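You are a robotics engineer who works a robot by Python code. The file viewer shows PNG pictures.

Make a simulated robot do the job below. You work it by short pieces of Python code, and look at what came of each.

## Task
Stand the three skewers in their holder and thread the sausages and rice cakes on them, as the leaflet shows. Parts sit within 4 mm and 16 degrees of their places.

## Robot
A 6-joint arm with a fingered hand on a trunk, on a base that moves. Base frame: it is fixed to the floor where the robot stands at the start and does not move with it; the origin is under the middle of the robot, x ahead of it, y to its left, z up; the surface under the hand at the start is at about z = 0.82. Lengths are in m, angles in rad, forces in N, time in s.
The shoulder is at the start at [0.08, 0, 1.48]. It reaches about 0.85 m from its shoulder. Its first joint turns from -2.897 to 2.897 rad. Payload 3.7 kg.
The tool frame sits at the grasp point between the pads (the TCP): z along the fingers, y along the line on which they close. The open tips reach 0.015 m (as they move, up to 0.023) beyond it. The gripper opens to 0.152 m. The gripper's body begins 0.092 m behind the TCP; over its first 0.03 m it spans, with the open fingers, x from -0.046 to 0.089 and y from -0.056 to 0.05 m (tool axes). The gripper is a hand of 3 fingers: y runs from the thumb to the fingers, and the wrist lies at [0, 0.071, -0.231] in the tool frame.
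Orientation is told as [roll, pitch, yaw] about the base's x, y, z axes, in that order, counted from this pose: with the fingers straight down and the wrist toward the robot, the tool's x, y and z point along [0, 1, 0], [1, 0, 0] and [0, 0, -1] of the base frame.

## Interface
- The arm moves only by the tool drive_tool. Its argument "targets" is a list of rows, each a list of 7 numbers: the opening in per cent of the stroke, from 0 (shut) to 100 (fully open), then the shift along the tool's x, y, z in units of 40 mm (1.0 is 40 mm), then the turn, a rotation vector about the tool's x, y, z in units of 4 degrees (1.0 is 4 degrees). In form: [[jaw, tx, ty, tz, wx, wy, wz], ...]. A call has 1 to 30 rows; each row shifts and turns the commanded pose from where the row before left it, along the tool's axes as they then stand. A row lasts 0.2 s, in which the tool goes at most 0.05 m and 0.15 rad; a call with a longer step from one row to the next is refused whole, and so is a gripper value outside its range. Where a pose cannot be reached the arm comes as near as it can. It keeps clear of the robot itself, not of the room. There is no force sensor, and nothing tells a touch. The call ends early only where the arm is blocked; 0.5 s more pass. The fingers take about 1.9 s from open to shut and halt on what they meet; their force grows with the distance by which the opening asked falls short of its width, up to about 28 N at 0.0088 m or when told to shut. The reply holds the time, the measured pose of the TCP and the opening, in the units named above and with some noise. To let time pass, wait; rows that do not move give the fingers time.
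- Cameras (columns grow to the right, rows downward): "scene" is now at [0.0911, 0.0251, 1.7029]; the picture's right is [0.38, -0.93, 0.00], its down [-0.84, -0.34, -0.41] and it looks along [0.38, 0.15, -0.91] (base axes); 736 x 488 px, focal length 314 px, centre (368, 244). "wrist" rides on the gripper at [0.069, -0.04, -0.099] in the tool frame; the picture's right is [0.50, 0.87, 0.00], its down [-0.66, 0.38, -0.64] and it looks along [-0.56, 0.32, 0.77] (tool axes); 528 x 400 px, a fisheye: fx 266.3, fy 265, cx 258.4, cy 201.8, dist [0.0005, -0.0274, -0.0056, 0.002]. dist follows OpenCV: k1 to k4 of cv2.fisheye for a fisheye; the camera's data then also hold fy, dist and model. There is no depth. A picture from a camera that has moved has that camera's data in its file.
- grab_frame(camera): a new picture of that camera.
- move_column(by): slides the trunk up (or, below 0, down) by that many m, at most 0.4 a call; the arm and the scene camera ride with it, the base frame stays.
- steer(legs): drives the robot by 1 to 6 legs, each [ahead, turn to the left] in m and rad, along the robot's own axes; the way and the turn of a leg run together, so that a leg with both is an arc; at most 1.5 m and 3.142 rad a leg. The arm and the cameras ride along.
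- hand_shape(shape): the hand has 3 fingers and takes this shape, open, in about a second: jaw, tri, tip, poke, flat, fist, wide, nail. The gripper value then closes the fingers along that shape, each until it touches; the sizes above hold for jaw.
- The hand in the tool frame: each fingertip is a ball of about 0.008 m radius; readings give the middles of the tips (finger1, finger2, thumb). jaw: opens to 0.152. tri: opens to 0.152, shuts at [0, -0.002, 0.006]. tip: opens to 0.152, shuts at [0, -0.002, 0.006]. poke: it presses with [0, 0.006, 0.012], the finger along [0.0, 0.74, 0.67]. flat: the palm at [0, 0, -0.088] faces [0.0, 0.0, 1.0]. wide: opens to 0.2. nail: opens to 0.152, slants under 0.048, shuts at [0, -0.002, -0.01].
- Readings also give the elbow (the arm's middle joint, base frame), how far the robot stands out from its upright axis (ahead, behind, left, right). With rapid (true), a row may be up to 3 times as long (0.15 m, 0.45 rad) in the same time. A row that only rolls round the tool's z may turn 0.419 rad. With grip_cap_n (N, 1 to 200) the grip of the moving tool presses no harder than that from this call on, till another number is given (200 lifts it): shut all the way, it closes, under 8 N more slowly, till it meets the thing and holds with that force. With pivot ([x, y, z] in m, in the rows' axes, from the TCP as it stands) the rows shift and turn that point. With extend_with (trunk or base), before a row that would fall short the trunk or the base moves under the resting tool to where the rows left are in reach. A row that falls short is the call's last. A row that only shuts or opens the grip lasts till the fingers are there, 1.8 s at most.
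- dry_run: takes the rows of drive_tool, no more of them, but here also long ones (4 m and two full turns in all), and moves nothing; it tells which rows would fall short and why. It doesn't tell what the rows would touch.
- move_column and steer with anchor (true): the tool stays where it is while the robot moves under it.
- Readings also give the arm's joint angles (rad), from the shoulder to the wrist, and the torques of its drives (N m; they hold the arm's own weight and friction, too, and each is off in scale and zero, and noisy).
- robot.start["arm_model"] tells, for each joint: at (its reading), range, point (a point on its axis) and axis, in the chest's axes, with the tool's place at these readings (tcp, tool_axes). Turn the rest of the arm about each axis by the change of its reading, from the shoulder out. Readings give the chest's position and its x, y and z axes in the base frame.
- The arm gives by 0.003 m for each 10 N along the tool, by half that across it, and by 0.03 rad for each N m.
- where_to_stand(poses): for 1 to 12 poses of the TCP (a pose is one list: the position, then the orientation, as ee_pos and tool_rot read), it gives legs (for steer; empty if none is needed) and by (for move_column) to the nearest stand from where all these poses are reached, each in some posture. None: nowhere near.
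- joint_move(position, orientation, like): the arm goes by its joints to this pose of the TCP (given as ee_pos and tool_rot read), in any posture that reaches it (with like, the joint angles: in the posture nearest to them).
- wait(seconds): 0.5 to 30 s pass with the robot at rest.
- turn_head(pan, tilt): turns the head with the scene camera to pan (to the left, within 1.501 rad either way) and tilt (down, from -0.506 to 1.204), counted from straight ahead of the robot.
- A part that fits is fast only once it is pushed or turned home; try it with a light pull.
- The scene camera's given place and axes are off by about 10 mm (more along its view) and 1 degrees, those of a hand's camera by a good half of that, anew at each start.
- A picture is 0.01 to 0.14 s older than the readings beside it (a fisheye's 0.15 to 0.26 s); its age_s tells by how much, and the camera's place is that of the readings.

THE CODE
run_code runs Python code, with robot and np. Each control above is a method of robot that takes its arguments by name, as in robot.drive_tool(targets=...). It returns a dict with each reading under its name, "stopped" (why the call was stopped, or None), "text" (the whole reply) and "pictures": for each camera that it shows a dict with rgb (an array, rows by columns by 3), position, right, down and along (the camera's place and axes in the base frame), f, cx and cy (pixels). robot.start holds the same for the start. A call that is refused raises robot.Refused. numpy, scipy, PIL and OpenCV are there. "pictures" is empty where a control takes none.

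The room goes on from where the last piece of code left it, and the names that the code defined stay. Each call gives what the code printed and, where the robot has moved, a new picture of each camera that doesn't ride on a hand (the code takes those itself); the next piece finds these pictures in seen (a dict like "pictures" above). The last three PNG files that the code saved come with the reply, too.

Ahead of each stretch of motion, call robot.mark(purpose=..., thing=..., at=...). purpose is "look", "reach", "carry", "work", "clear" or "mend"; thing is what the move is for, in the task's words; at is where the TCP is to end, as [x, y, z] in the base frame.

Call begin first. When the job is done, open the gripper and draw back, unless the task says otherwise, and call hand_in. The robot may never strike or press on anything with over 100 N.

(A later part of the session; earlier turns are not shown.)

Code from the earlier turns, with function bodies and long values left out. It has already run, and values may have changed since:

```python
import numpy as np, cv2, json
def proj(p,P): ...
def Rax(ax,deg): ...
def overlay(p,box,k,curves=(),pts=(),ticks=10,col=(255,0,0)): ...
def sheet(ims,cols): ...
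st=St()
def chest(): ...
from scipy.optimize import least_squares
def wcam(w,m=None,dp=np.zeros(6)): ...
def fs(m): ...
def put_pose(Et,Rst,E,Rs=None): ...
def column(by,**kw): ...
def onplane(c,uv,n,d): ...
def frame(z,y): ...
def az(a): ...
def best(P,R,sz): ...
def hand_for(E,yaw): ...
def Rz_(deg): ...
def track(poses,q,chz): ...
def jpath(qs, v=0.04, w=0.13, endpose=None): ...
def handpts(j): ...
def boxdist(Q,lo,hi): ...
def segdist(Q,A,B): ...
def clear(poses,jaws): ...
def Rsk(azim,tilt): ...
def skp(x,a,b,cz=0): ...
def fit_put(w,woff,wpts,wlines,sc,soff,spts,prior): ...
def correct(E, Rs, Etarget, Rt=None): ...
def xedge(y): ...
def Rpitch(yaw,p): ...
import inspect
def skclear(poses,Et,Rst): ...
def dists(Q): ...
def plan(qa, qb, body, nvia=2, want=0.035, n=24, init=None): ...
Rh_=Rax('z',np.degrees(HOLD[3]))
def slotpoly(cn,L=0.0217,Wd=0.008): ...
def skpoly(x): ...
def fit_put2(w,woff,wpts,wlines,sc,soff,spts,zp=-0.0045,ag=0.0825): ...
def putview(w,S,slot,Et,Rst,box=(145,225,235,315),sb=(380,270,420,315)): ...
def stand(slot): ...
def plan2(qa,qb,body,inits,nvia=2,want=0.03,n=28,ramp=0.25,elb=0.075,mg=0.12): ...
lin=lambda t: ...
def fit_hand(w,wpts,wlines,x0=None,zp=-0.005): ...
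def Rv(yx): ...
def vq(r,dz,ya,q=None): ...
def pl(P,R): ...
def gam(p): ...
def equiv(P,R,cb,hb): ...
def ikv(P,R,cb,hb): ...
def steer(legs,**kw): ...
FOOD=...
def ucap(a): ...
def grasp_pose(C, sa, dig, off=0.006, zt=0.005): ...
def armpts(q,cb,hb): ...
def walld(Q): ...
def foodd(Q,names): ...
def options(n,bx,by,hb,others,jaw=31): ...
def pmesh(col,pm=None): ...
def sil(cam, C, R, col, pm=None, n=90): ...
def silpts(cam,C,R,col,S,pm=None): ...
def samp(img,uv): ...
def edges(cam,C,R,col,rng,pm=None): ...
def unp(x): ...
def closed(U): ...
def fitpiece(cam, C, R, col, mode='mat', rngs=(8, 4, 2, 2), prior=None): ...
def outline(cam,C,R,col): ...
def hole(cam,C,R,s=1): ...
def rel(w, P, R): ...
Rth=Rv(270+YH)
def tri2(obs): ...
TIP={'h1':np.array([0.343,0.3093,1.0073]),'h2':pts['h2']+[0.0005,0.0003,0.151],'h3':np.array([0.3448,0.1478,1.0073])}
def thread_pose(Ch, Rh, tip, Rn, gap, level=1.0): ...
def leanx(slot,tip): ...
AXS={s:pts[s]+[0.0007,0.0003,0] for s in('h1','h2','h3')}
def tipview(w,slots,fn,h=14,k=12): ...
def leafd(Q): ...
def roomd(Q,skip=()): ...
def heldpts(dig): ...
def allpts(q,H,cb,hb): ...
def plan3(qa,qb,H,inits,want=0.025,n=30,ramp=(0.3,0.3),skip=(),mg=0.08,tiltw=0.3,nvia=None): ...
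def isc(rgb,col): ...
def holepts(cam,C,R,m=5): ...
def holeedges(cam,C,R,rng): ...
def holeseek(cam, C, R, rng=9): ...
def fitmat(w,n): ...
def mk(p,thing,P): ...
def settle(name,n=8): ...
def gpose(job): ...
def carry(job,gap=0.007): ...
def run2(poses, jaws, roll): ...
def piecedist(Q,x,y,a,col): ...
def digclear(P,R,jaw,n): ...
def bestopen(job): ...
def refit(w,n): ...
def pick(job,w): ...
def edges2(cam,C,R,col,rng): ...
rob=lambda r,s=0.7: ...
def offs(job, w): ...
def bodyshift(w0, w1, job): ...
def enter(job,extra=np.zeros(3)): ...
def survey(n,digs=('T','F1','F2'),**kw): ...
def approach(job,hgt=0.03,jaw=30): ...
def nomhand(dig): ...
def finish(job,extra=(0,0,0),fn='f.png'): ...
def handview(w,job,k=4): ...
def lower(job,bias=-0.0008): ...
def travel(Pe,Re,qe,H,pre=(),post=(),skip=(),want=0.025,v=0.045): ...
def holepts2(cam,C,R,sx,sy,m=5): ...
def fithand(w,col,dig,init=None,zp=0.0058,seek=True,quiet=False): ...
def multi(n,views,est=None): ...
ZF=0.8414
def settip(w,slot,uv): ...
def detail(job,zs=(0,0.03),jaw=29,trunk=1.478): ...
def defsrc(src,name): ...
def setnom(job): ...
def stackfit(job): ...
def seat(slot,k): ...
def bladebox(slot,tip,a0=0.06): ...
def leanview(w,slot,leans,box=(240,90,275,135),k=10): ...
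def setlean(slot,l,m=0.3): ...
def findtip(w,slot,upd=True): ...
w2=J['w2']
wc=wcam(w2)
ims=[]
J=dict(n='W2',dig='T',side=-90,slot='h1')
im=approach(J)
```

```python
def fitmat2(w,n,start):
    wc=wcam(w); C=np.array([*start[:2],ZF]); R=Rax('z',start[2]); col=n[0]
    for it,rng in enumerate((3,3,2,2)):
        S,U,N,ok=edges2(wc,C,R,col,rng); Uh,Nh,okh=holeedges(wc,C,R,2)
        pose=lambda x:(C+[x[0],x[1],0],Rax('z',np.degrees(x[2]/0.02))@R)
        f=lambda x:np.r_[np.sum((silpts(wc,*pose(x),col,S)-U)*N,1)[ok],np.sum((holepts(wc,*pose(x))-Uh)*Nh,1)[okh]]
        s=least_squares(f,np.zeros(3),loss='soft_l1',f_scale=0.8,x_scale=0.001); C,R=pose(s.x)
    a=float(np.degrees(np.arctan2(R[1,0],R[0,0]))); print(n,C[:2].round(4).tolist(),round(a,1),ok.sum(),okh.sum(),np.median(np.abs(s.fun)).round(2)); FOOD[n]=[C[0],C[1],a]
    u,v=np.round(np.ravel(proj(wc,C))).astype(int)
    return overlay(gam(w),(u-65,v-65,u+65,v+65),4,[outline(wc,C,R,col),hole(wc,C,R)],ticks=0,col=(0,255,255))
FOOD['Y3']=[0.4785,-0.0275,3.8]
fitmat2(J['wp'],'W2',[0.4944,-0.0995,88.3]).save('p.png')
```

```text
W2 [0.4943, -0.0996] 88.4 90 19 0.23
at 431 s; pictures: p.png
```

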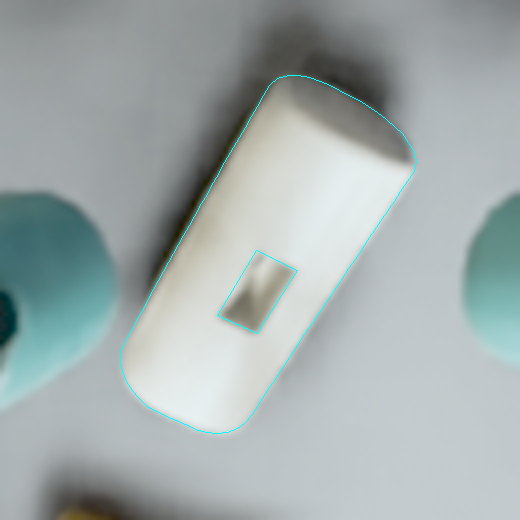

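```python
defsrc(inspect.getsource(carry).replace("def carry(job,gap=0.007):","def carry(job,gap=0.007,off=(0,0,0)):").replace("TIP[slot],Rn,gap);","TIP[slot]+Rh_@np.array(off),Rn,gap);"),'carry')
pick(J,J['wp']); carry(J,gap=0.013,off=(-0.009,0.002,0)).save('c.png'); print(offs(J,J['w'])*1000)
tipview(J['w'],['h1','h2'],'l.png')
```

```text
open 30 shift [ 0. -0.  0.] own [3.  3.  5.3] others [78.3 19.  57.3]
clear mm mat,leaflet,wall [  1.2  68.2 219.7]
t 432.2 cmd [0.4878, -0.0985, 0.848] err mm [ 0.8  0.  -0.3] rot [-0.001 -0.005  0.   ] gap 0.046
grip t 433.7 gap 0.028 tips [[0.018, 0.0096, 0.005], [-0.0178, 0.0092, 0.0046], [0.0002, -0.023, 0.0071]] None
cost [0.181, 0.165, 0.178] len 0.57/0.47 tilt 54 clear [29, 40, 45, 52, 58, 45, 36, 32, 32, 32, 41, 49, 51, 46, 40, 36, 35, 36, 38, 32, 32, 32, 37, 45, 53, 59, 63, 67, 70, 73, 74, 73, 72, 66, 55, 46, 41, 31, 24, 17]
t 439.8 cmd [0.3255, 0.3084, 1.0352] err mm [ 0.1  0.7 -0.9] rot [ 0.003 -0.003 -0.003] gap 0.028
[[0.018, 0.0096, 0.005], [-0.0179, 0.0103, 0.0061], [-0.0002, -0.0227, 0.0055]]
in hand mm [ 0.6 -6.5  5.9] roll,pitch,yaw [ 0.6 -0.3  0.2] hole [11.1  5.2] n 37 20 res 0.21 bottom [ 0.6 -6.6 15. ]
[-8.387  1.407 11.834]
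h1 pred [229.3 146.9]
h2 pred [320.9  21.1]
at 440 s; pictures: scene, c.png, l.png
```

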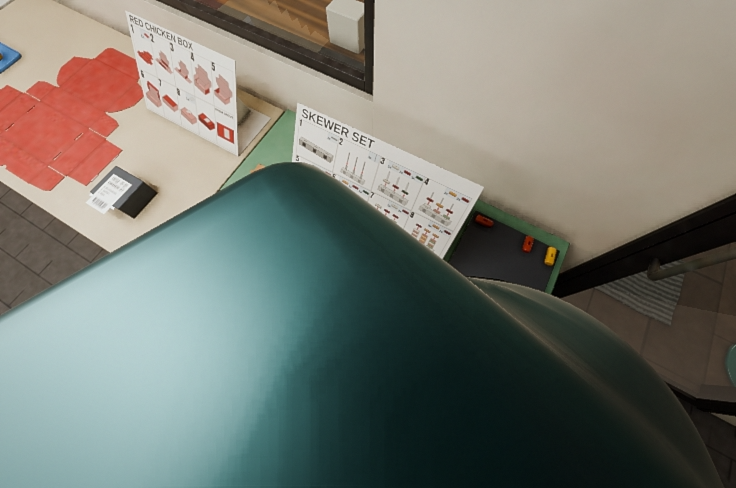

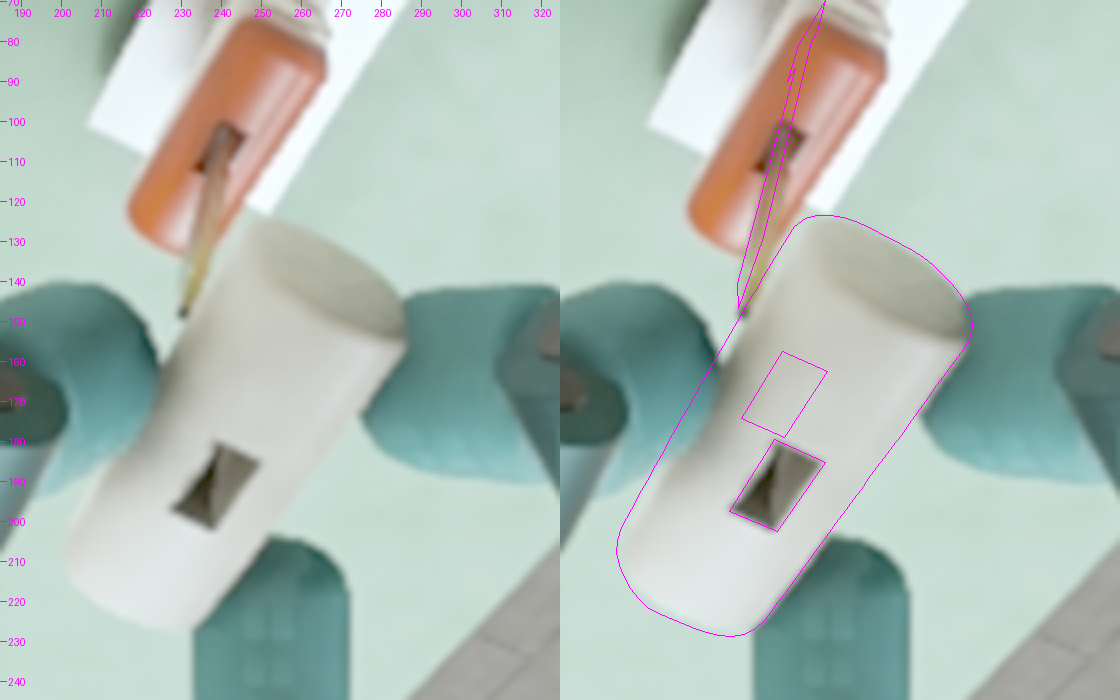

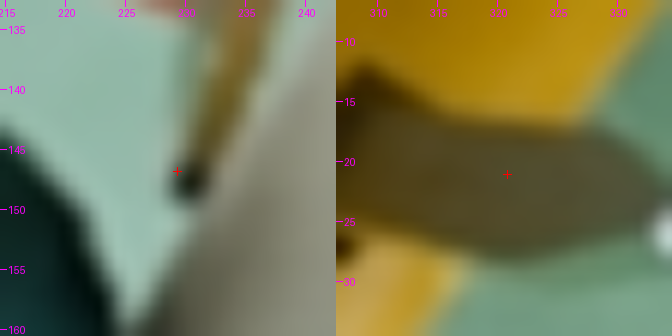

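```python
settip(J['w'],'h1',(230.3,147.8)); settip(J['w'],'h2',(335,25.8))
if finish(J): stackfit(J)
findtip(J['w2'],'h2',False).save('l.png')
```

```text
h1 [ 3.2 -0.5]
h2 [-6.4 -0.3]
sideways mm [  7.8  -1.2 -11.8]
t 443.2 cmd [0.3329, 0.3073, 0.9994] err mm [-0.2 -0.8 -0.7] rot [-0.005  0.001 -0.   ] gap 0.0281
piece shift px (np.float64(0.0), np.float64(0.0)) 0.97 tips [[0.0181, 0.0098, 0.0061], [-0.0179, 0.0103, 0.0061], [-0.0002, -0.0227, 0.0055]]
t 445.0 cmd [0.3292, 0.3082, 0.9632] err mm [ 0.4  1.8 -0.2] rot [-0.005  0.001 -0.   ] gap 0.0281
piece z at release 0.9576 seat 0.9546 [[0.0184, 0.011, 0.0054], [-0.0179, 0.0103, 0.0061], [-0.0002, -0.0227, 0.0055]]
grip t 446.2 gap 0.0463 tips [[0.0263, 0.0148, 0.0067], [-0.0254, 0.0147, 0.0062], [0.0001, -0.0306, 0.0055]] None
t 447.3 cmd [0.3292, 0.3082, 1.029] err mm [-1.   1.3  0.1] rot [ 0.005 -0.002 -0.004] gap 0.0463
h1 tip lean mm [3.  0.9] was [ 3.2 -0.5] score 57.1 [234.  157.3]
{'h1': ['W', 'R', 'W', 'R', 'W'], 'h2': ['R', 'Y', 'R', 'Y'], 'h3': ['G', 'R', 'W', 'G', 'R']}
top piece z 0.9537 (model 0.9546) twist -0.1
h2 tip lean mm [-0.4 -0.9] was [-6.4 -0.3] score 20.4 [334.2  20.6]
at 448 s; pictures: scene, f.png, l.png
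```

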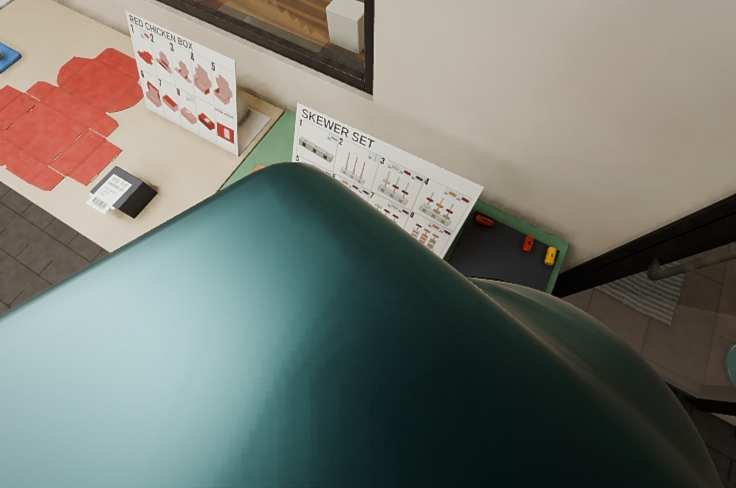

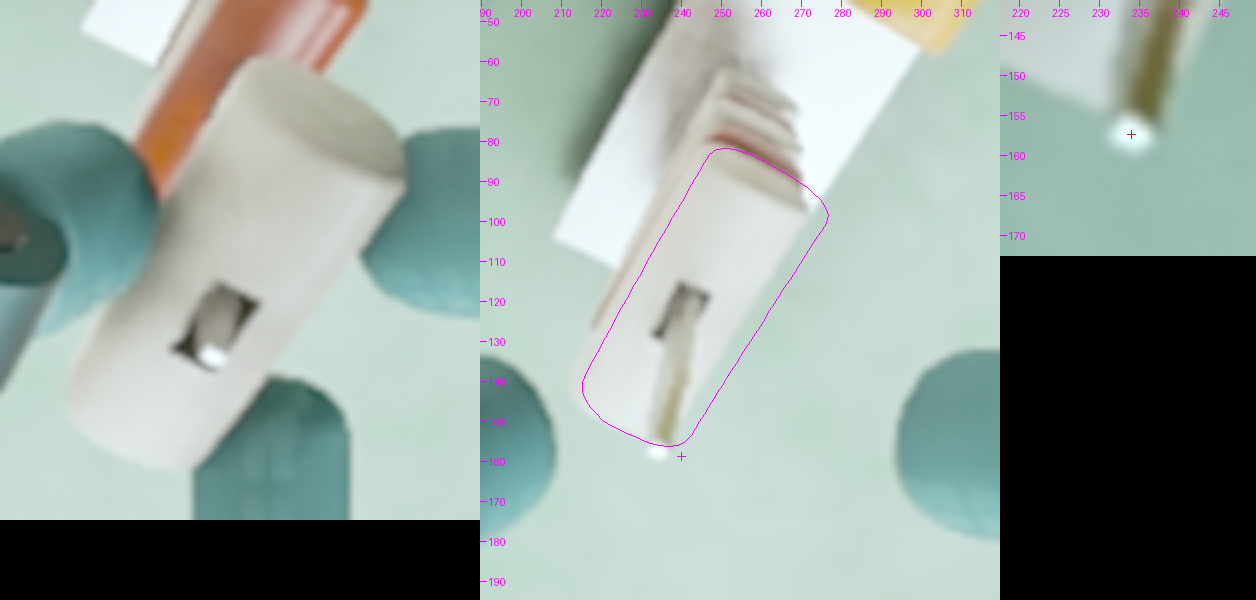

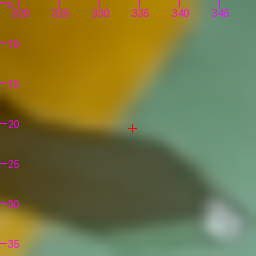

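```python
settip(J['w2'],'h2',(345.3,32))
defsrc(inspect.getsource(lower).replace("az(YH)*bias*sg","az(YH)*(bias*sg if 'lean' not in job else job['lean']*1e-3*(zc+0.003-0.841)/0.166)"),'lower')
print(FOOD)
J=dict(n='R4',dig='T',side=-90,slot='h2',trunk=1.35,lean=3.2)
detail(J,trunk=1.35)
approach(J,jaw=29).save('p.png')
```

```text
h2 [-7.3  0. ]
{'R1': [np.float64(0.6982894045589445), np.float64(-0.013766977594554626), 94.55891209302706], 'R4': [np.float64(0.7061323351561462), np.float64(-0.15161720057941466), 7.644978924126988], 'Y1': [np.float64(0.7038190714893257), np.float64(-0.22313372212214108), 10.319401184452943], 'Y3': [0.4785, -0.0275, 3.8]}
None None 0 m 0.39 q7 -1.74 [('mat', 1, 0), ('leaf', 43, 34), ('wall', 15, 15), ('food', 18, 21)]
None None 0.03 m 0.55 q7 -1.83 [('mat', 31, 0), ('leaf', 46, 34), ('wall', 15, 15), ('food', 35, 18)]
cost [0.184, 0.147, 0.137] len 0.62/0.59 tilt 4 clear [12, 22, 22, 28, 32, 41, 53, 53, 51, 55, 58, 53, 52, 47, 45, 48, 37, 27, 23, 22, 31, 47, 66, 80, 84, 78, 60, 42, 27, 15]
t 451.9 cmd [0.7053, -0.1454, 1.0048] err mm [1.6 0.8 0.3] rot [-0.001  0.002 -0.001] gap 0.0444
trunk way clear 15.1
column t 453.9 None err mm [0.7 1.7 1.1] [0.1019, 0.0346, 1.3506] gap 0.0444
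R4 at [0.7036, -0.1532] 8.2 moved mm [-2.5 -1.6] 0.5 n 87 20 res 0.27
at 454 s; pictures: scene, p.png
```

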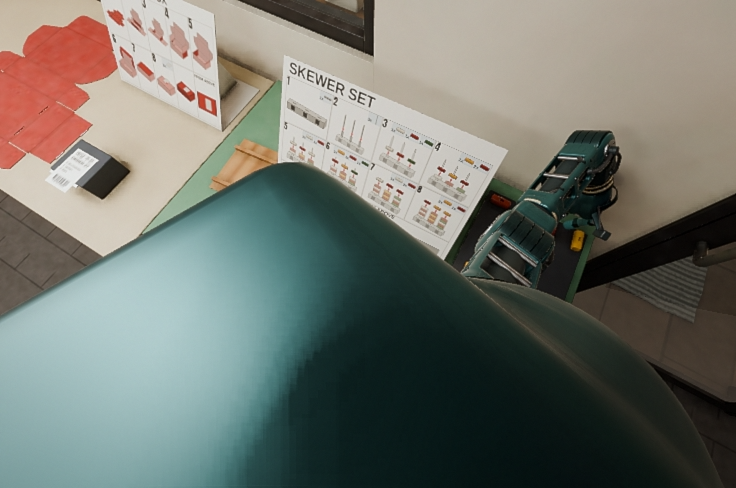

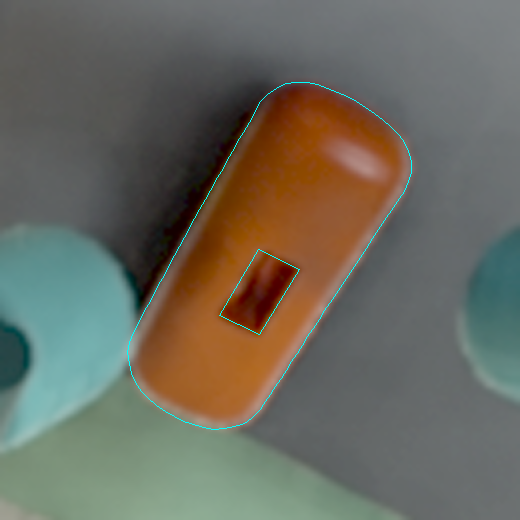

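```python
pick(J,J['wp']); carry(J,gap=0.013,off=(-0.009,0.002,0)).save('c.png'); print(offs(J,J['w'])*1000)
tipview(J['w'],['h2','h1','h3'],'l.png')
```

```text
open 29 shift [ 0. -0.  0.] own [3.3 3.3 4.5] others [73.  73.3 19.3]
clear mm mat,leaflet,wall [ 1.2 92.4 18.1]
t 456.0 cmd [0.7021, -0.148, 0.8474] err mm [-0.1 -0.2  1.3] rot [-0.001  0.001 -0.001] gap 0.0449
grip t 457.7 gap 0.0279 tips [[0.016, 0.0081, 0.006], [-0.0171, 0.0099, 0.0057], [0.0004, -0.0241, 0.0058]] None
column t 459.9 None err mm [0.3 0.3 1. ] [0.103, 0.0364, 1.4777] gap 0.0273
cost [0.16, 0.118, 0.131] len 0.56/0.54 tilt 7 clear [21, 32, 46, 62, 54, 54, 60, 61, 44, 29, 22, 25, 30, 36, 41, 49, 47, 45, 48, 52, 56, 61, 54, 44, 38, 35, 35, 26, 22, 17]
t 463.8 cmd [0.3194, 0.2293, 1.0352] err mm [-0.9  1.2 -0.6] rot [-0.001  0.001  0.003] gap 0.0275
[[0.0162, 0.0095, 0.0053], [-0.017, 0.0094, 0.0061], [0.0004, -0.0241, 0.0058]]
in hand mm [ 0.2 -8.1  5.9] roll,pitch,yaw [0.9 0.  0.8] hole [11.   5.2] n 28 20 res 0.24 bottom [ 0.1 -8.2 15. ]
[-7.193  2.733 12.618]
h2 pred [229.5 144.7]
h1 pred [165.6 230.5]
h3 pred [295.7  -1.4]
at 464 s; pictures: scene, c.png, l.png
```

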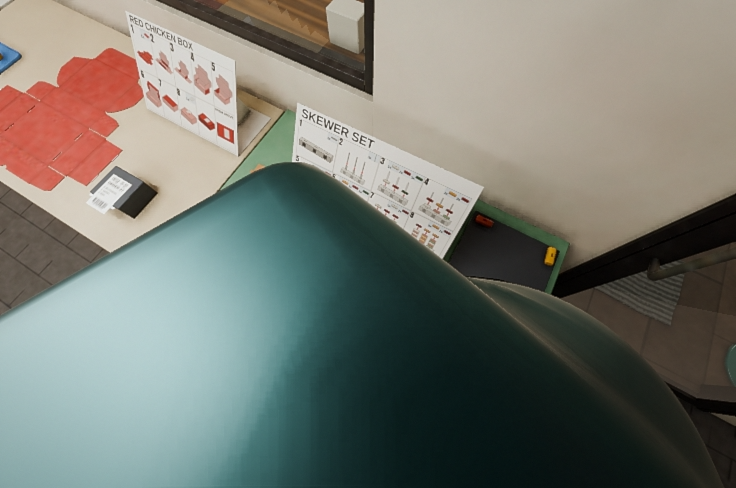

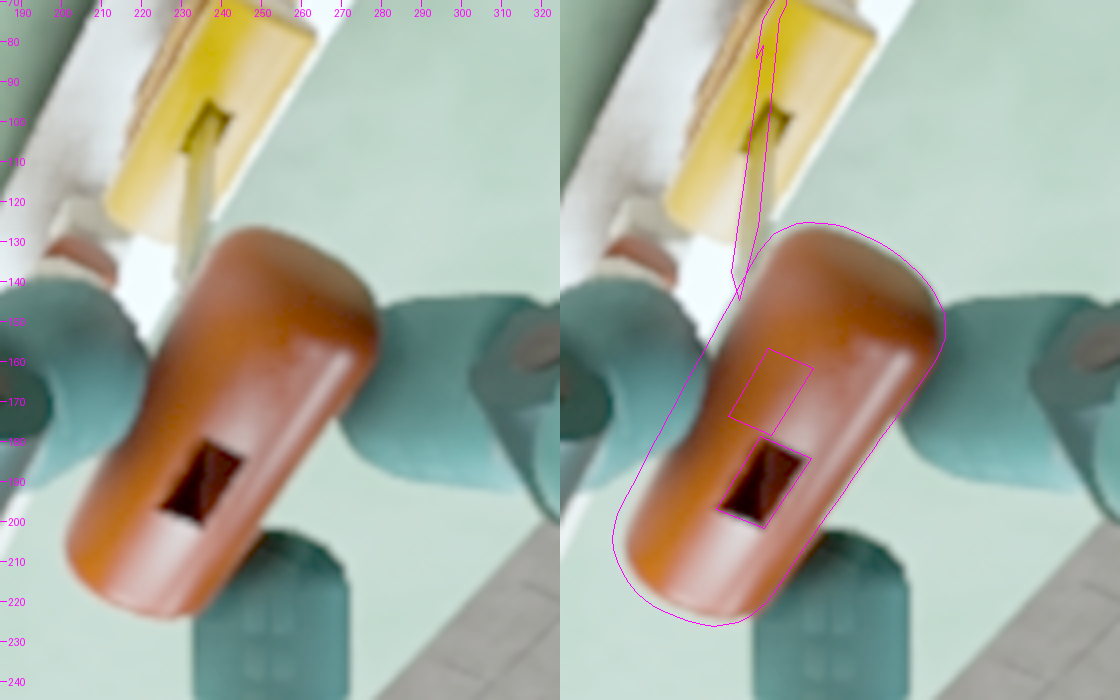

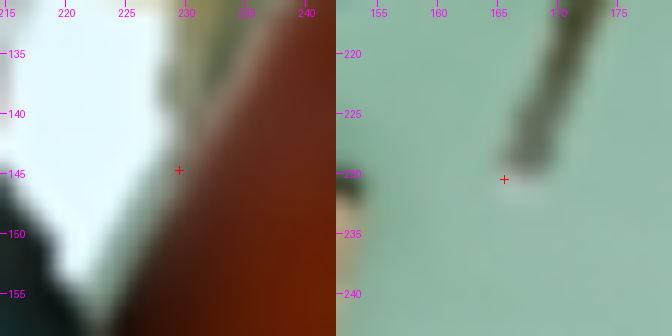

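```python
settip(J['w'],'h2',(230.8,145.2))
if finish(J): stackfit(J)
```

```text
h2 [-8.1 -0.1]
sideways mm [  6.6  -2.7 -12.6]
t 467.2 cmd [0.3271, 0.2266, 0.9986] err mm [ 0.6  1.2 -0.9] rot [ 0.    -0.003  0.001] gap 0.0276
piece shift px (np.float64(0.0), np.float64(1.0)) 0.78 tips [[0.0157, 0.0094, 0.0058], [-0.017, 0.0094, 0.0061], [0.0004, -0.0241, 0.0058]]
t 469.0 cmd [0.3356, 0.2274, 0.9639] err mm [0.8 1.  0.1] rot [ 0.    -0.002 -0.001] gap 0.0273
piece z at release 0.9576 seat 0.9546 [[0.0157, 0.0094, 0.0058], [-0.017, 0.0094, 0.0061], [0.0004, -0.0241, 0.0058]]
grip t 470.3 gap 0.0455 tips [[0.0265, 0.0158, 0.0064], [-0.0261, 0.0153, 0.0061], [-0.0002, -0.0318, 0.0058]] None
t 471.2 cmd [0.3356, 0.2274, 1.029] err mm [ 0.3  1.5 -0.6] rot [ 0.002  0.002 -0.004] gap 0.046
h2 tip lean mm [2.5 0.7] was [-8.1 -0.1] score 50.7 [236.7 161.7]
{'h1': ['W', 'R', 'W', 'R', 'W'], 'h2': ['R', 'Y', 'R', 'Y', 'R'], 'h3': ['G', 'R', 'W', 'G', 'R']}
top piece z 0.9537 (model 0.9546) twist -0.3
at 472 s; pictures: scene, f.png
```

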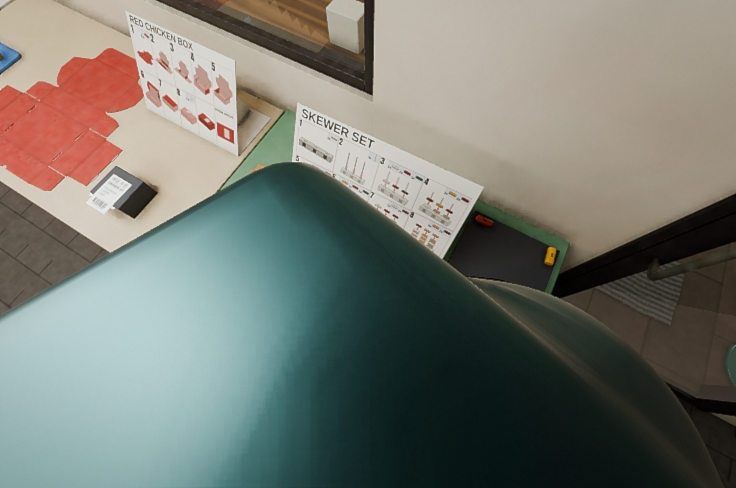

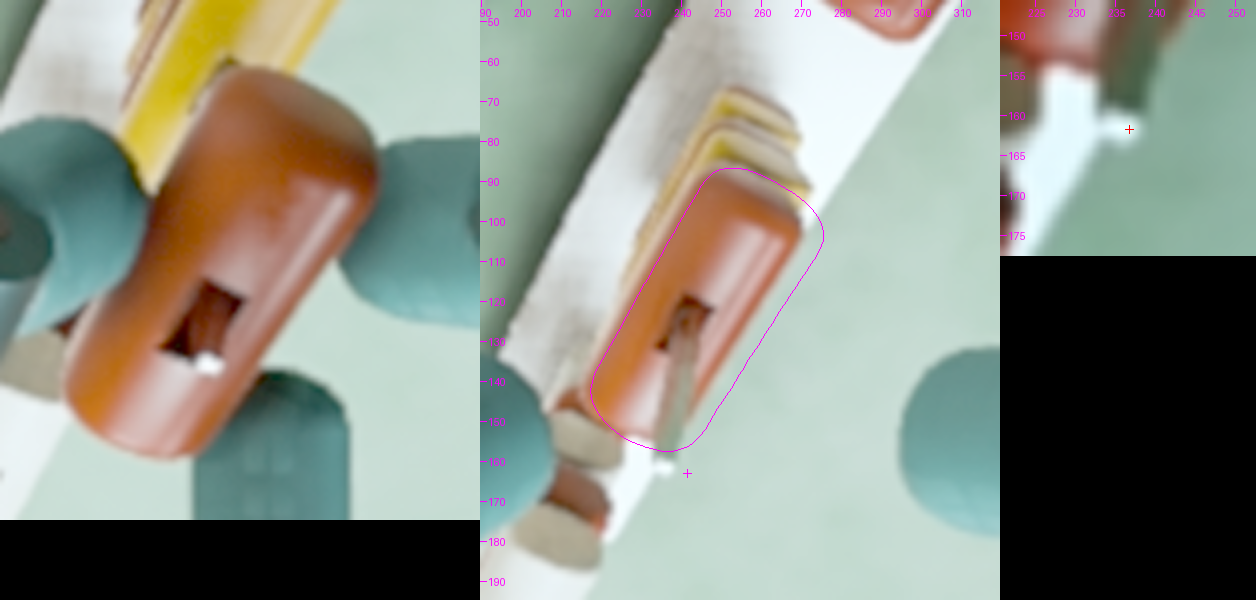

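```python
settip(J['w2'],'h2',(235.8,161.7))
for tilt in ([0,0,0],[3,0,0],[3,-3,0]): detail(dict(n='R1',dig='T',side=-90,tilt=tilt,dyaw=2),trunk=1.44)
J=dict(n='Y1',dig='T',side=-90,slot='h2',trunk=1.33,lean=2.8)
detail(J,trunk=1.33)
approach(J,jaw=29).save('p.png')
```

```text
h2 [2.9 0.9]
[0, 0, 0] 2 0 m 0.13 q7 2.87 [('mat', 1, 9), ('leaf', 7, 36), ('wall', 10, 24), ('food', 145, 6)]
[0, 0, 0] 2 0.03 m 0.10 q7 2.90 [('mat', 31, 9), ('leaf', 1, 36), ('wall', 10, 24), ('food', 157, 5)]
[3, 0, 0] 2 0 m 0.18 q7 2.82 [('mat', 0, 0), ('leaf', 18, 36), ('wall', 10, 24), ('food', 141, 30)]
[3, 0, 0] 2 0.03 m 0.13 q7 2.87 [('mat', 29, 0), ('leaf', 13, 36), ('wall', 10, 24), ('food', 153, 6)]
[3, -3, 0] 2 0 m 0.20 q7 2.80 [('mat', -1, 0), ('leaf', 14, 36), ('wall', 13, 24), ('food', 141, 30)]
[3, -3, 0] 2 0.03 m 0.15 q7 2.85 [('mat', 28, 0), ('leaf', 11, 36), ('wall', 13, 24), ('food', 153, 6)]
None None 0 m 0.41 q7 -1.92 [('mat', 1, 0), ('leaf', 98, 34), ('wall', 26, 15), ('food', 141, 14)]
None None 0.03 m 0.56 q7 -2.00 [('mat', 31, 0), ('leaf', 99, 34), ('wall', 26, 15), ('food', 150, 12)]
cost [0.162, 0.129, 0.124] len 0.59/0.58 tilt 11 clear [15, 21, 23, 30, 38, 43, 50, 60, 61, 58, 58, 52, 50, 53, 44, 33, 22, 22, 35, 54, 74, 95, 97, 84, 73, 63, 54, 46, 36, 26]
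t 475.5 cmd [0.7001, -0.2185, 1.0256] err mm [ 0.1 -0.4  0.1] rot [ 0.003 -0.003  0.   ] gap 0.0448
trunk way clear 16.7
column t 477.9 None err mm [-0.1  0.5  0.4] [0.1014, 0.0348, 1.3302] gap 0.0448
Y1 at [0.705, -0.223] 10.7 moved mm [3.8 1.7] 0.4 n 90 20 res 0.17
at 478 s; pictures: scene, p.png
```

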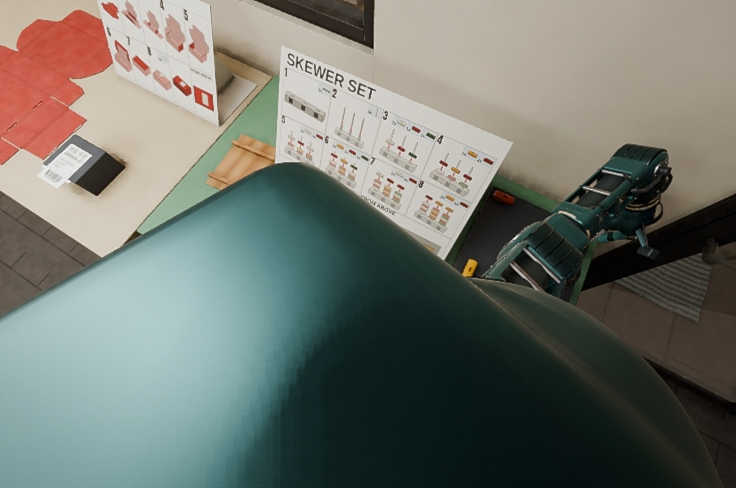

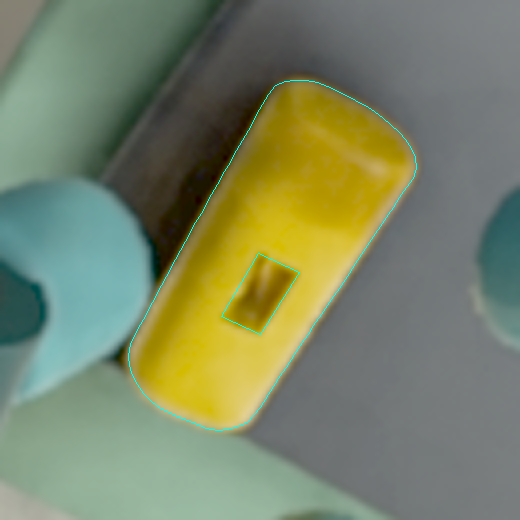

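```python
pick(J,J['wp']); carry(J,gap=0.013,off=(-0.0105,0.002,0)).save('c.png'); print(offs(J,J['w'])*1000)
tipview(J['w'],['h2','h1','h3'],'l.png')
```

```text
open 30 shift [ 0. -0.  0.] own [3.1 3.1 5.3] others [158.  142.9 200.7]
clear mm mat,leaflet,wall [  1.2 151.5  22.7]
t 480.0 cmd [0.704, -0.2177, 0.8479] err mm [0.1 1.8 0. ] rot [-0.002  0.001  0.002] gap 0.0455
grip t 481.5 gap 0.0281 tips [[0.0191, 0.0114, 0.0061], [-0.0185, 0.0108, 0.0062], [0.0004, -0.023, 0.0064]] None
column t 483.9 None err mm [0.5 2.3 1.4] [0.1023, 0.0344, 1.4768] gap 0.0281
cost [0.199, 0.136, 0.125] len 0.59/0.59 tilt 4 clear [26, 33, 41, 50, 62, 75, 88, 80, 76, 77, 69, 50, 34, 22, 22, 29, 37, 45, 49, 46, 48, 52, 55, 59, 47, 38, 34, 27, 22, 17]
t 488.1 cmd [0.3281, 0.2301, 1.0352] err mm [-0.3  1.3  1.6] rot [-0.002  0.001  0.   ] gap 0.0279
[[0.0181, 0.0114, 0.0054], [-0.0174, 0.0109, 0.0065], [0.0005, -0.0216, 0.0065]]
in hand mm [ 0.1 -6.2  5.9] roll,pitch,yaw [ 0.2 -0.  -0.3] hole [11.1  5.2] n 35 20 res 0.20 bottom [ 0.1 -6.2 15. ]
[-10.228   1.777  13.628]
h2 pred [227.2 144.1]
h1 pred [177.9 234.5]
h3 pred [312.6  10.4]
at 489 s; pictures: scene, c.png, l.png
```

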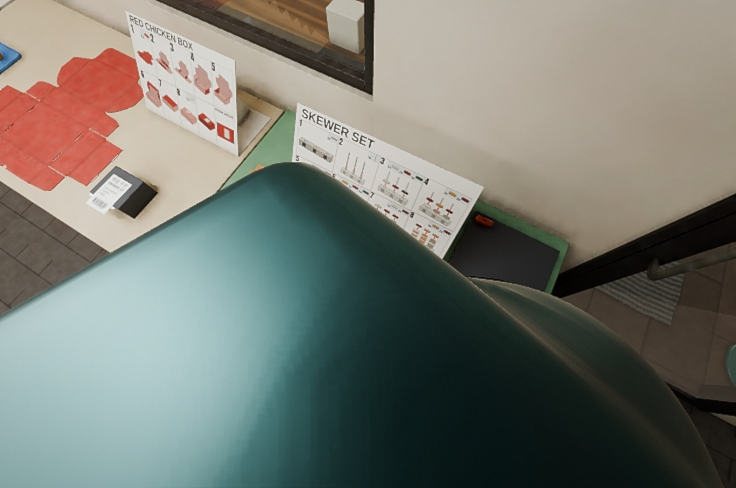

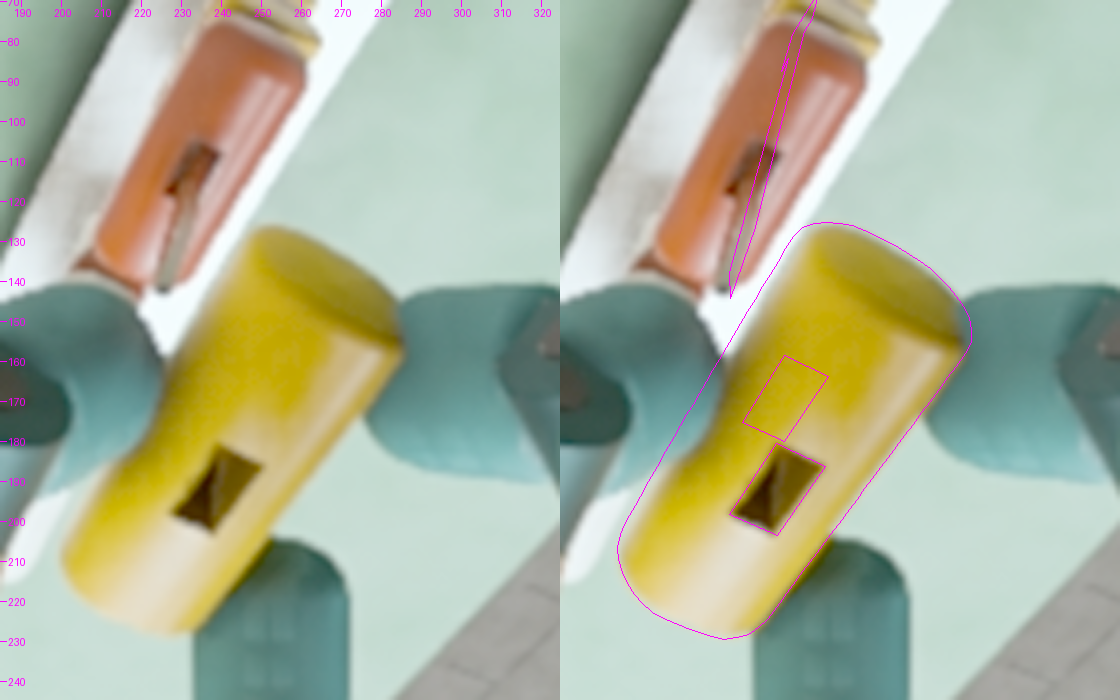

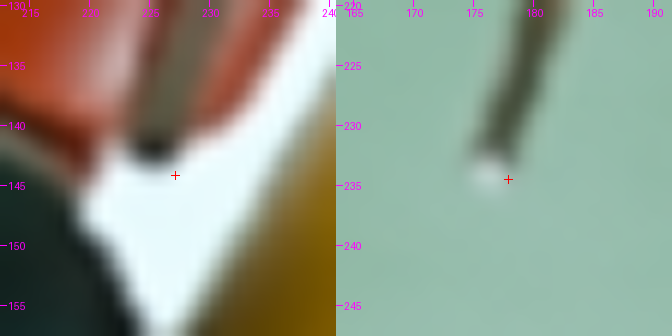

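```python
settip(J['w'],'h2',(225.3,141.8)); J['lean']=2.5
if finish(J,(-0.0003,0,0)): stackfit(J)
tipview(J['w2'],['h1','h3'],'l.png')
```

```text
h2 [4.4 0.2]
sideways mm [ 11.5  -2.5 -13.6]
t 491.8 cmd [0.3389, 0.2276, 0.9976] err mm [-0.3  1.2 -0.6] rot [ 0.002 -0.    -0.004] gap 0.0283
piece shift px (np.float64(0.0), np.float64(1.0)) 0.51 tips [[0.0188, 0.0106, 0.0058], [-0.0176, 0.011, 0.006], [0.0005, -0.0216, 0.0065]]
t 493.8 cmd [0.3382, 0.2269, 0.9833] err mm [-0.1  1.9  1.1] rot [ 0.002 -0.    -0.004] gap 0.0274
piece z at release 0.9770 seat 0.9740 [[0.0188, 0.0106, 0.0058], [-0.018, 0.0101, 0.0064], [0.0005, -0.0216, 0.0065]]
grip t 494.9 gap 0.0452 tips [[0.0262, 0.0143, 0.0056], [-0.0257, 0.0148, 0.0063], [-0.0002, -0.0309, 0.0059]] None
t 495.9 cmd [0.3382, 0.2269, 1.029] err mm [-0.   1.7  1.1] rot [ 0.002 -0.001  0.   ] gap 0.0455
h2 tip lean mm [3.5 0.7] was [4.4 0.2] score 87.4 [240.1 161.8]
{'h1': ['W', 'R', 'W', 'R', 'W'], 'h2': ['R', 'Y', 'R', 'Y', 'R', 'Y'], 'h3': ['G', 'R', 'W', 'G', 'R']}
top piece z 0.9715 (model 0.9740) twist -0.2
h1 pred [188.1 248.7]
h3 pred [331.6  28. ]
at 496 s; pictures: scene, f.png, l.png
```

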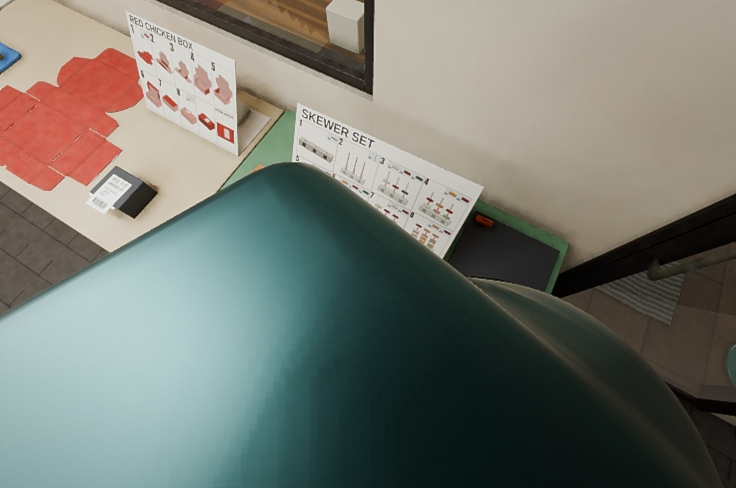

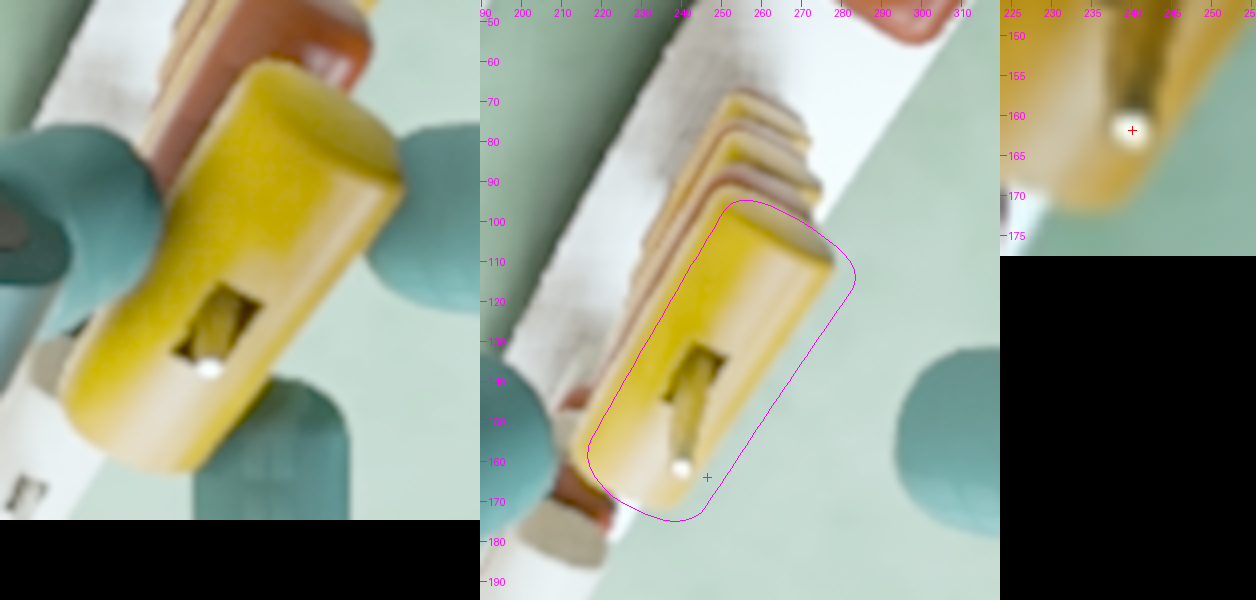

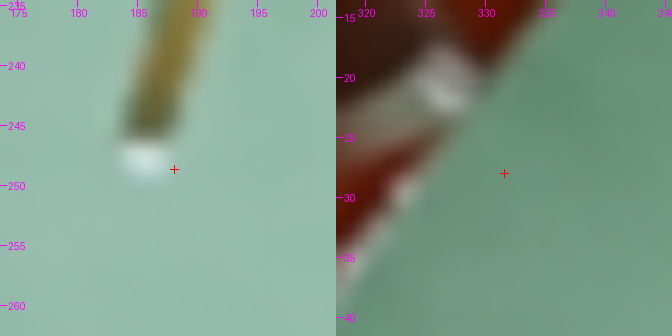

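```python
settip(J['w2'],'h1',(185.7,247.8)); settip(J['w2'],'h3',(326.7,20.2))
cb,hb=chest()
for gap,ox in ((0.013,-0.0105),(0.011,-0.009),(0.008,0)):
    print(gap,ox,[round(float(ikv(*thread_pose(*nomhand('T'),TIP['h3']+Rh_@[ox,0.002,0],Rth,gap+e),cb,hb)[0]),3) for e in (0,0.006)])
print([round(float(ikv(np.r_[AXS['h3'][:2]+[-0.0085,0],z],Rth,cb,hb)[0]),3) for z in (0.98,1.029)])
J=dict(n='Y3',dig='T',side=-90,slot='h3',lean=-3.0); detail(J)
approach(J).save('p.png')
```

```text
h1 [4.8 1. ]
h3 [ 6.8 -0. ]
0.013 -0.0105 [0.071, 0.053]
0.011 -0.009 [0.079, 0.061]
0.008 0 [0.101, 0.083]
[0.247, 0.089]
None None 0 m 0.46 q7 -1.45 [('mat', 1, 18), ('leaf', 18, 27), ('wall', 232, 15), ('food', 155, 15)]
None None 0.03 m 0.36 q7 -1.53 [('mat', 31, 0), ('leaf', 16, 16), ('wall', 232, 15), ('food', 166, 15)]
cost [0.064, 0.059, 0.055] len 0.37/0.32 tilt 14 clear [17, 22, 22, 23, 25, 29, 30, 26, 23, 21, 23, 22, 25, 35, 48, 49, 40, 37, 42, 53, 53, 48, 45, 44, 43, 40, 35, 28, 21, 15]
t 500.7 cmd [0.4781, -0.0212, 0.8779] err mm [-0.5  0.7  1. ] rot [ 0.004  0.    -0.001] gap 0.0455
Y3 at [0.4765, -0.0285] 4.4 moved mm [-2. -1.] 0.6 n 82 20 res 0.19
at 501 s; pictures: scene, p.png
```

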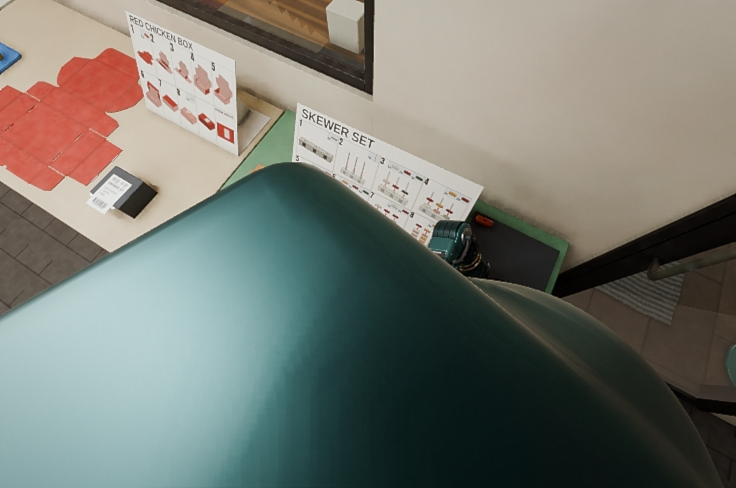

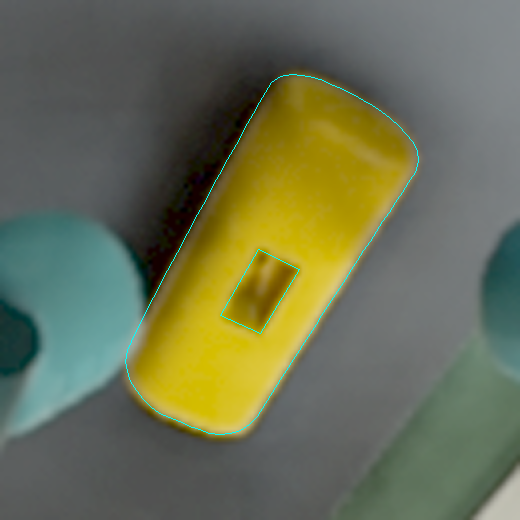

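```python
pick(J,J['wp']); carry(J,gap=0.012,off=(-0.0105,0.002,0)).save('c.png'); print(offs(J,J['w'])*1000)
tipview(J['w'],['h3','h2','h1'],'l.png')
```

```text
open 30 shift [ 0. -0.  0.] own [3.1 3.1 5.3] others [229.8 158.2 202.9]
clear mm mat,leaflet,wall [  1.2  19.4 234.8]
t 502.6 cmd [0.4768, -0.0238, 0.8477] err mm [0.1 0.6 0.6] rot [0.002 0.003 0.003] gap 0.0455
grip t 504.1 gap 0.0288 tips [[0.016, 0.0091, 0.0044], [-0.0156, 0.0094, 0.0052], [0.0006, -0.0249, 0.0056]] None
cost [0.043, 0.043, 0.043] len 0.33/0.28 tilt 6 clear [19, 22, 23, 24, 24, 24, 23, 23, 24, 28, 35, 37, 28, 23, 24, 29, 36, 44, 47, 53, 59, 62, 57, 51, 44, 36, 29, 25, 21, 16]
t 507.8 cmd [0.3371, 0.1493, 1.0342] err mm [-0.4  1.  -1.2] rot [ 0.003  0.001 -0.002] gap 0.0278
[[0.0157, 0.0087, 0.0051], [-0.0156, 0.0094, 0.0052], [0.0006, -0.0249, 0.0056]]
in hand mm [ 0.7 -8.1  5.9] roll,pitch,yaw [0.6 0.3 0.7] hole [11.2  5.2] n 36 20 res 0.18 bottom [ 0.6 -8.2 15. ]
[-8.634  1.827 11.558]
h3 pred [226.5 145. ]
h2 pred [181.2 238.6]
h1 pred [155.1 286.7]
at 508 s; pictures: scene, c.png, l.png
```

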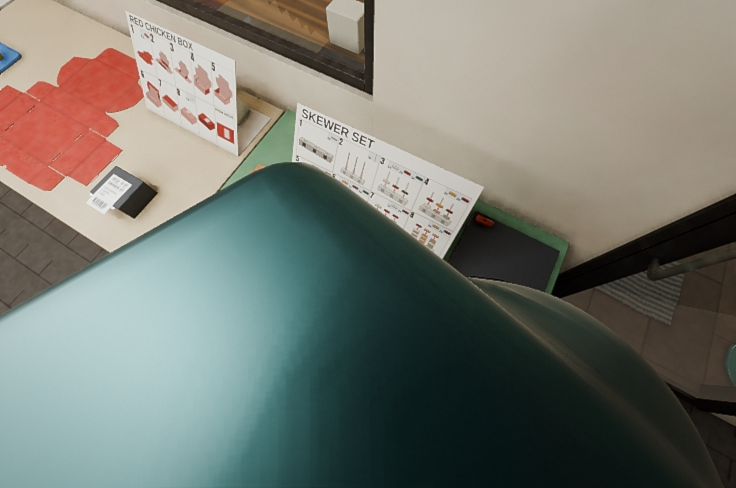

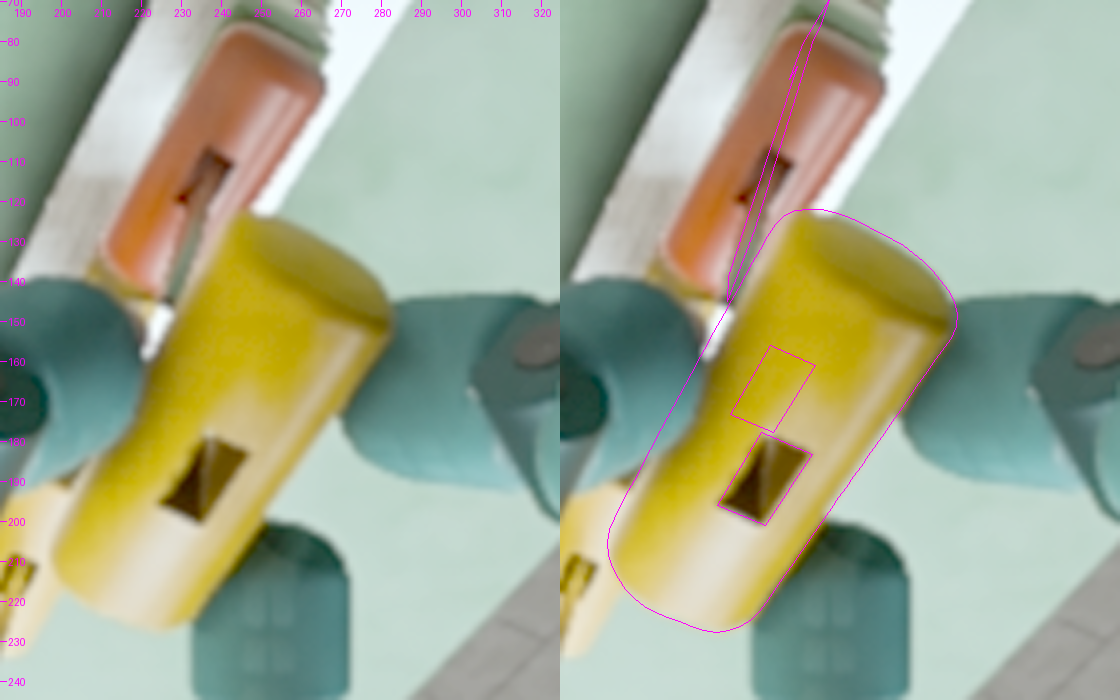

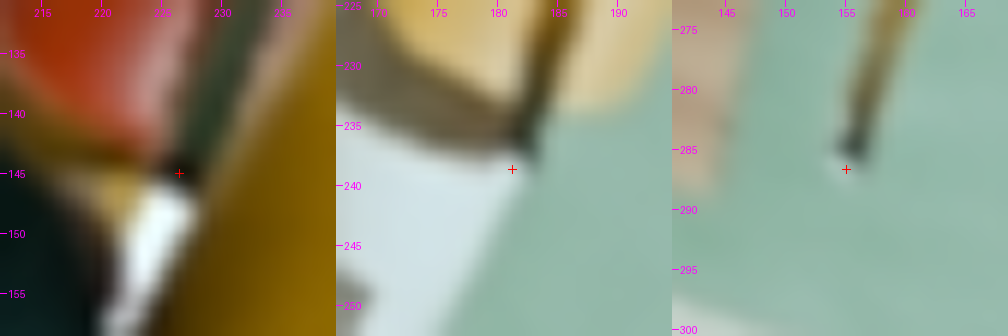

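```python
J['lean']=-2.6
if finish(J): stackfit(J)
tipview(J['w2'],['h2','h1'],'l.png')
```

```text
sideways mm [  8.7  -1.6 -11.5]
t 511.2 cmd [0.3448, 0.1476, 0.9987] err mm [-0.8  1.5  0.8] rot [0.002 0.004 0.001] gap 0.0279
piece shift px (np.float64(2.0), np.float64(-2.0)) 0.5 tips [[0.0158, 0.0093, 0.006], [-0.0156, 0.0094, 0.0052], [0.0006, -0.0249, 0.0056]]
t 513.0 cmd [0.3368, 0.1477, 0.9828] err mm [-1.6  2.1  0.1] rot [0.002 0.002 0.001] gap 0.0282
piece z at release 0.9770 seat 0.9740 [[0.0161, 0.0085, 0.0047], [-0.0156, 0.0094, 0.0052], [0.0006, -0.0249, 0.0056]]
grip t 514.3 gap 0.0443 tips [[0.026, 0.0149, 0.0053], [-0.0256, 0.0152, 0.0069], [-0.0001, -0.031, 0.0058]] None
t 515.3 cmd [0.3368, 0.1477, 1.029] err mm [-1.4  1.6 -0.3] rot [ 0.004 -0.002  0.   ] gap 0.0451
h3 tip lean mm [-2.9 -0.1] was [ 6.8 -0. ] score 76.4 [239.9 160.1]
{'h1': ['W', 'R', 'W', 'R', 'W'], 'h2': ['R', 'Y', 'R', 'Y', 'R', 'Y'], 'h3': ['G', 'R', 'W', 'G', 'R', 'Y']}
top piece z 0.9726 (model 0.9740) twist -0.7
h2 pred [178.7 244.8]
h1 pred [153.4 291.5]
at 516 s; pictures: scene, f.png, l.png
```

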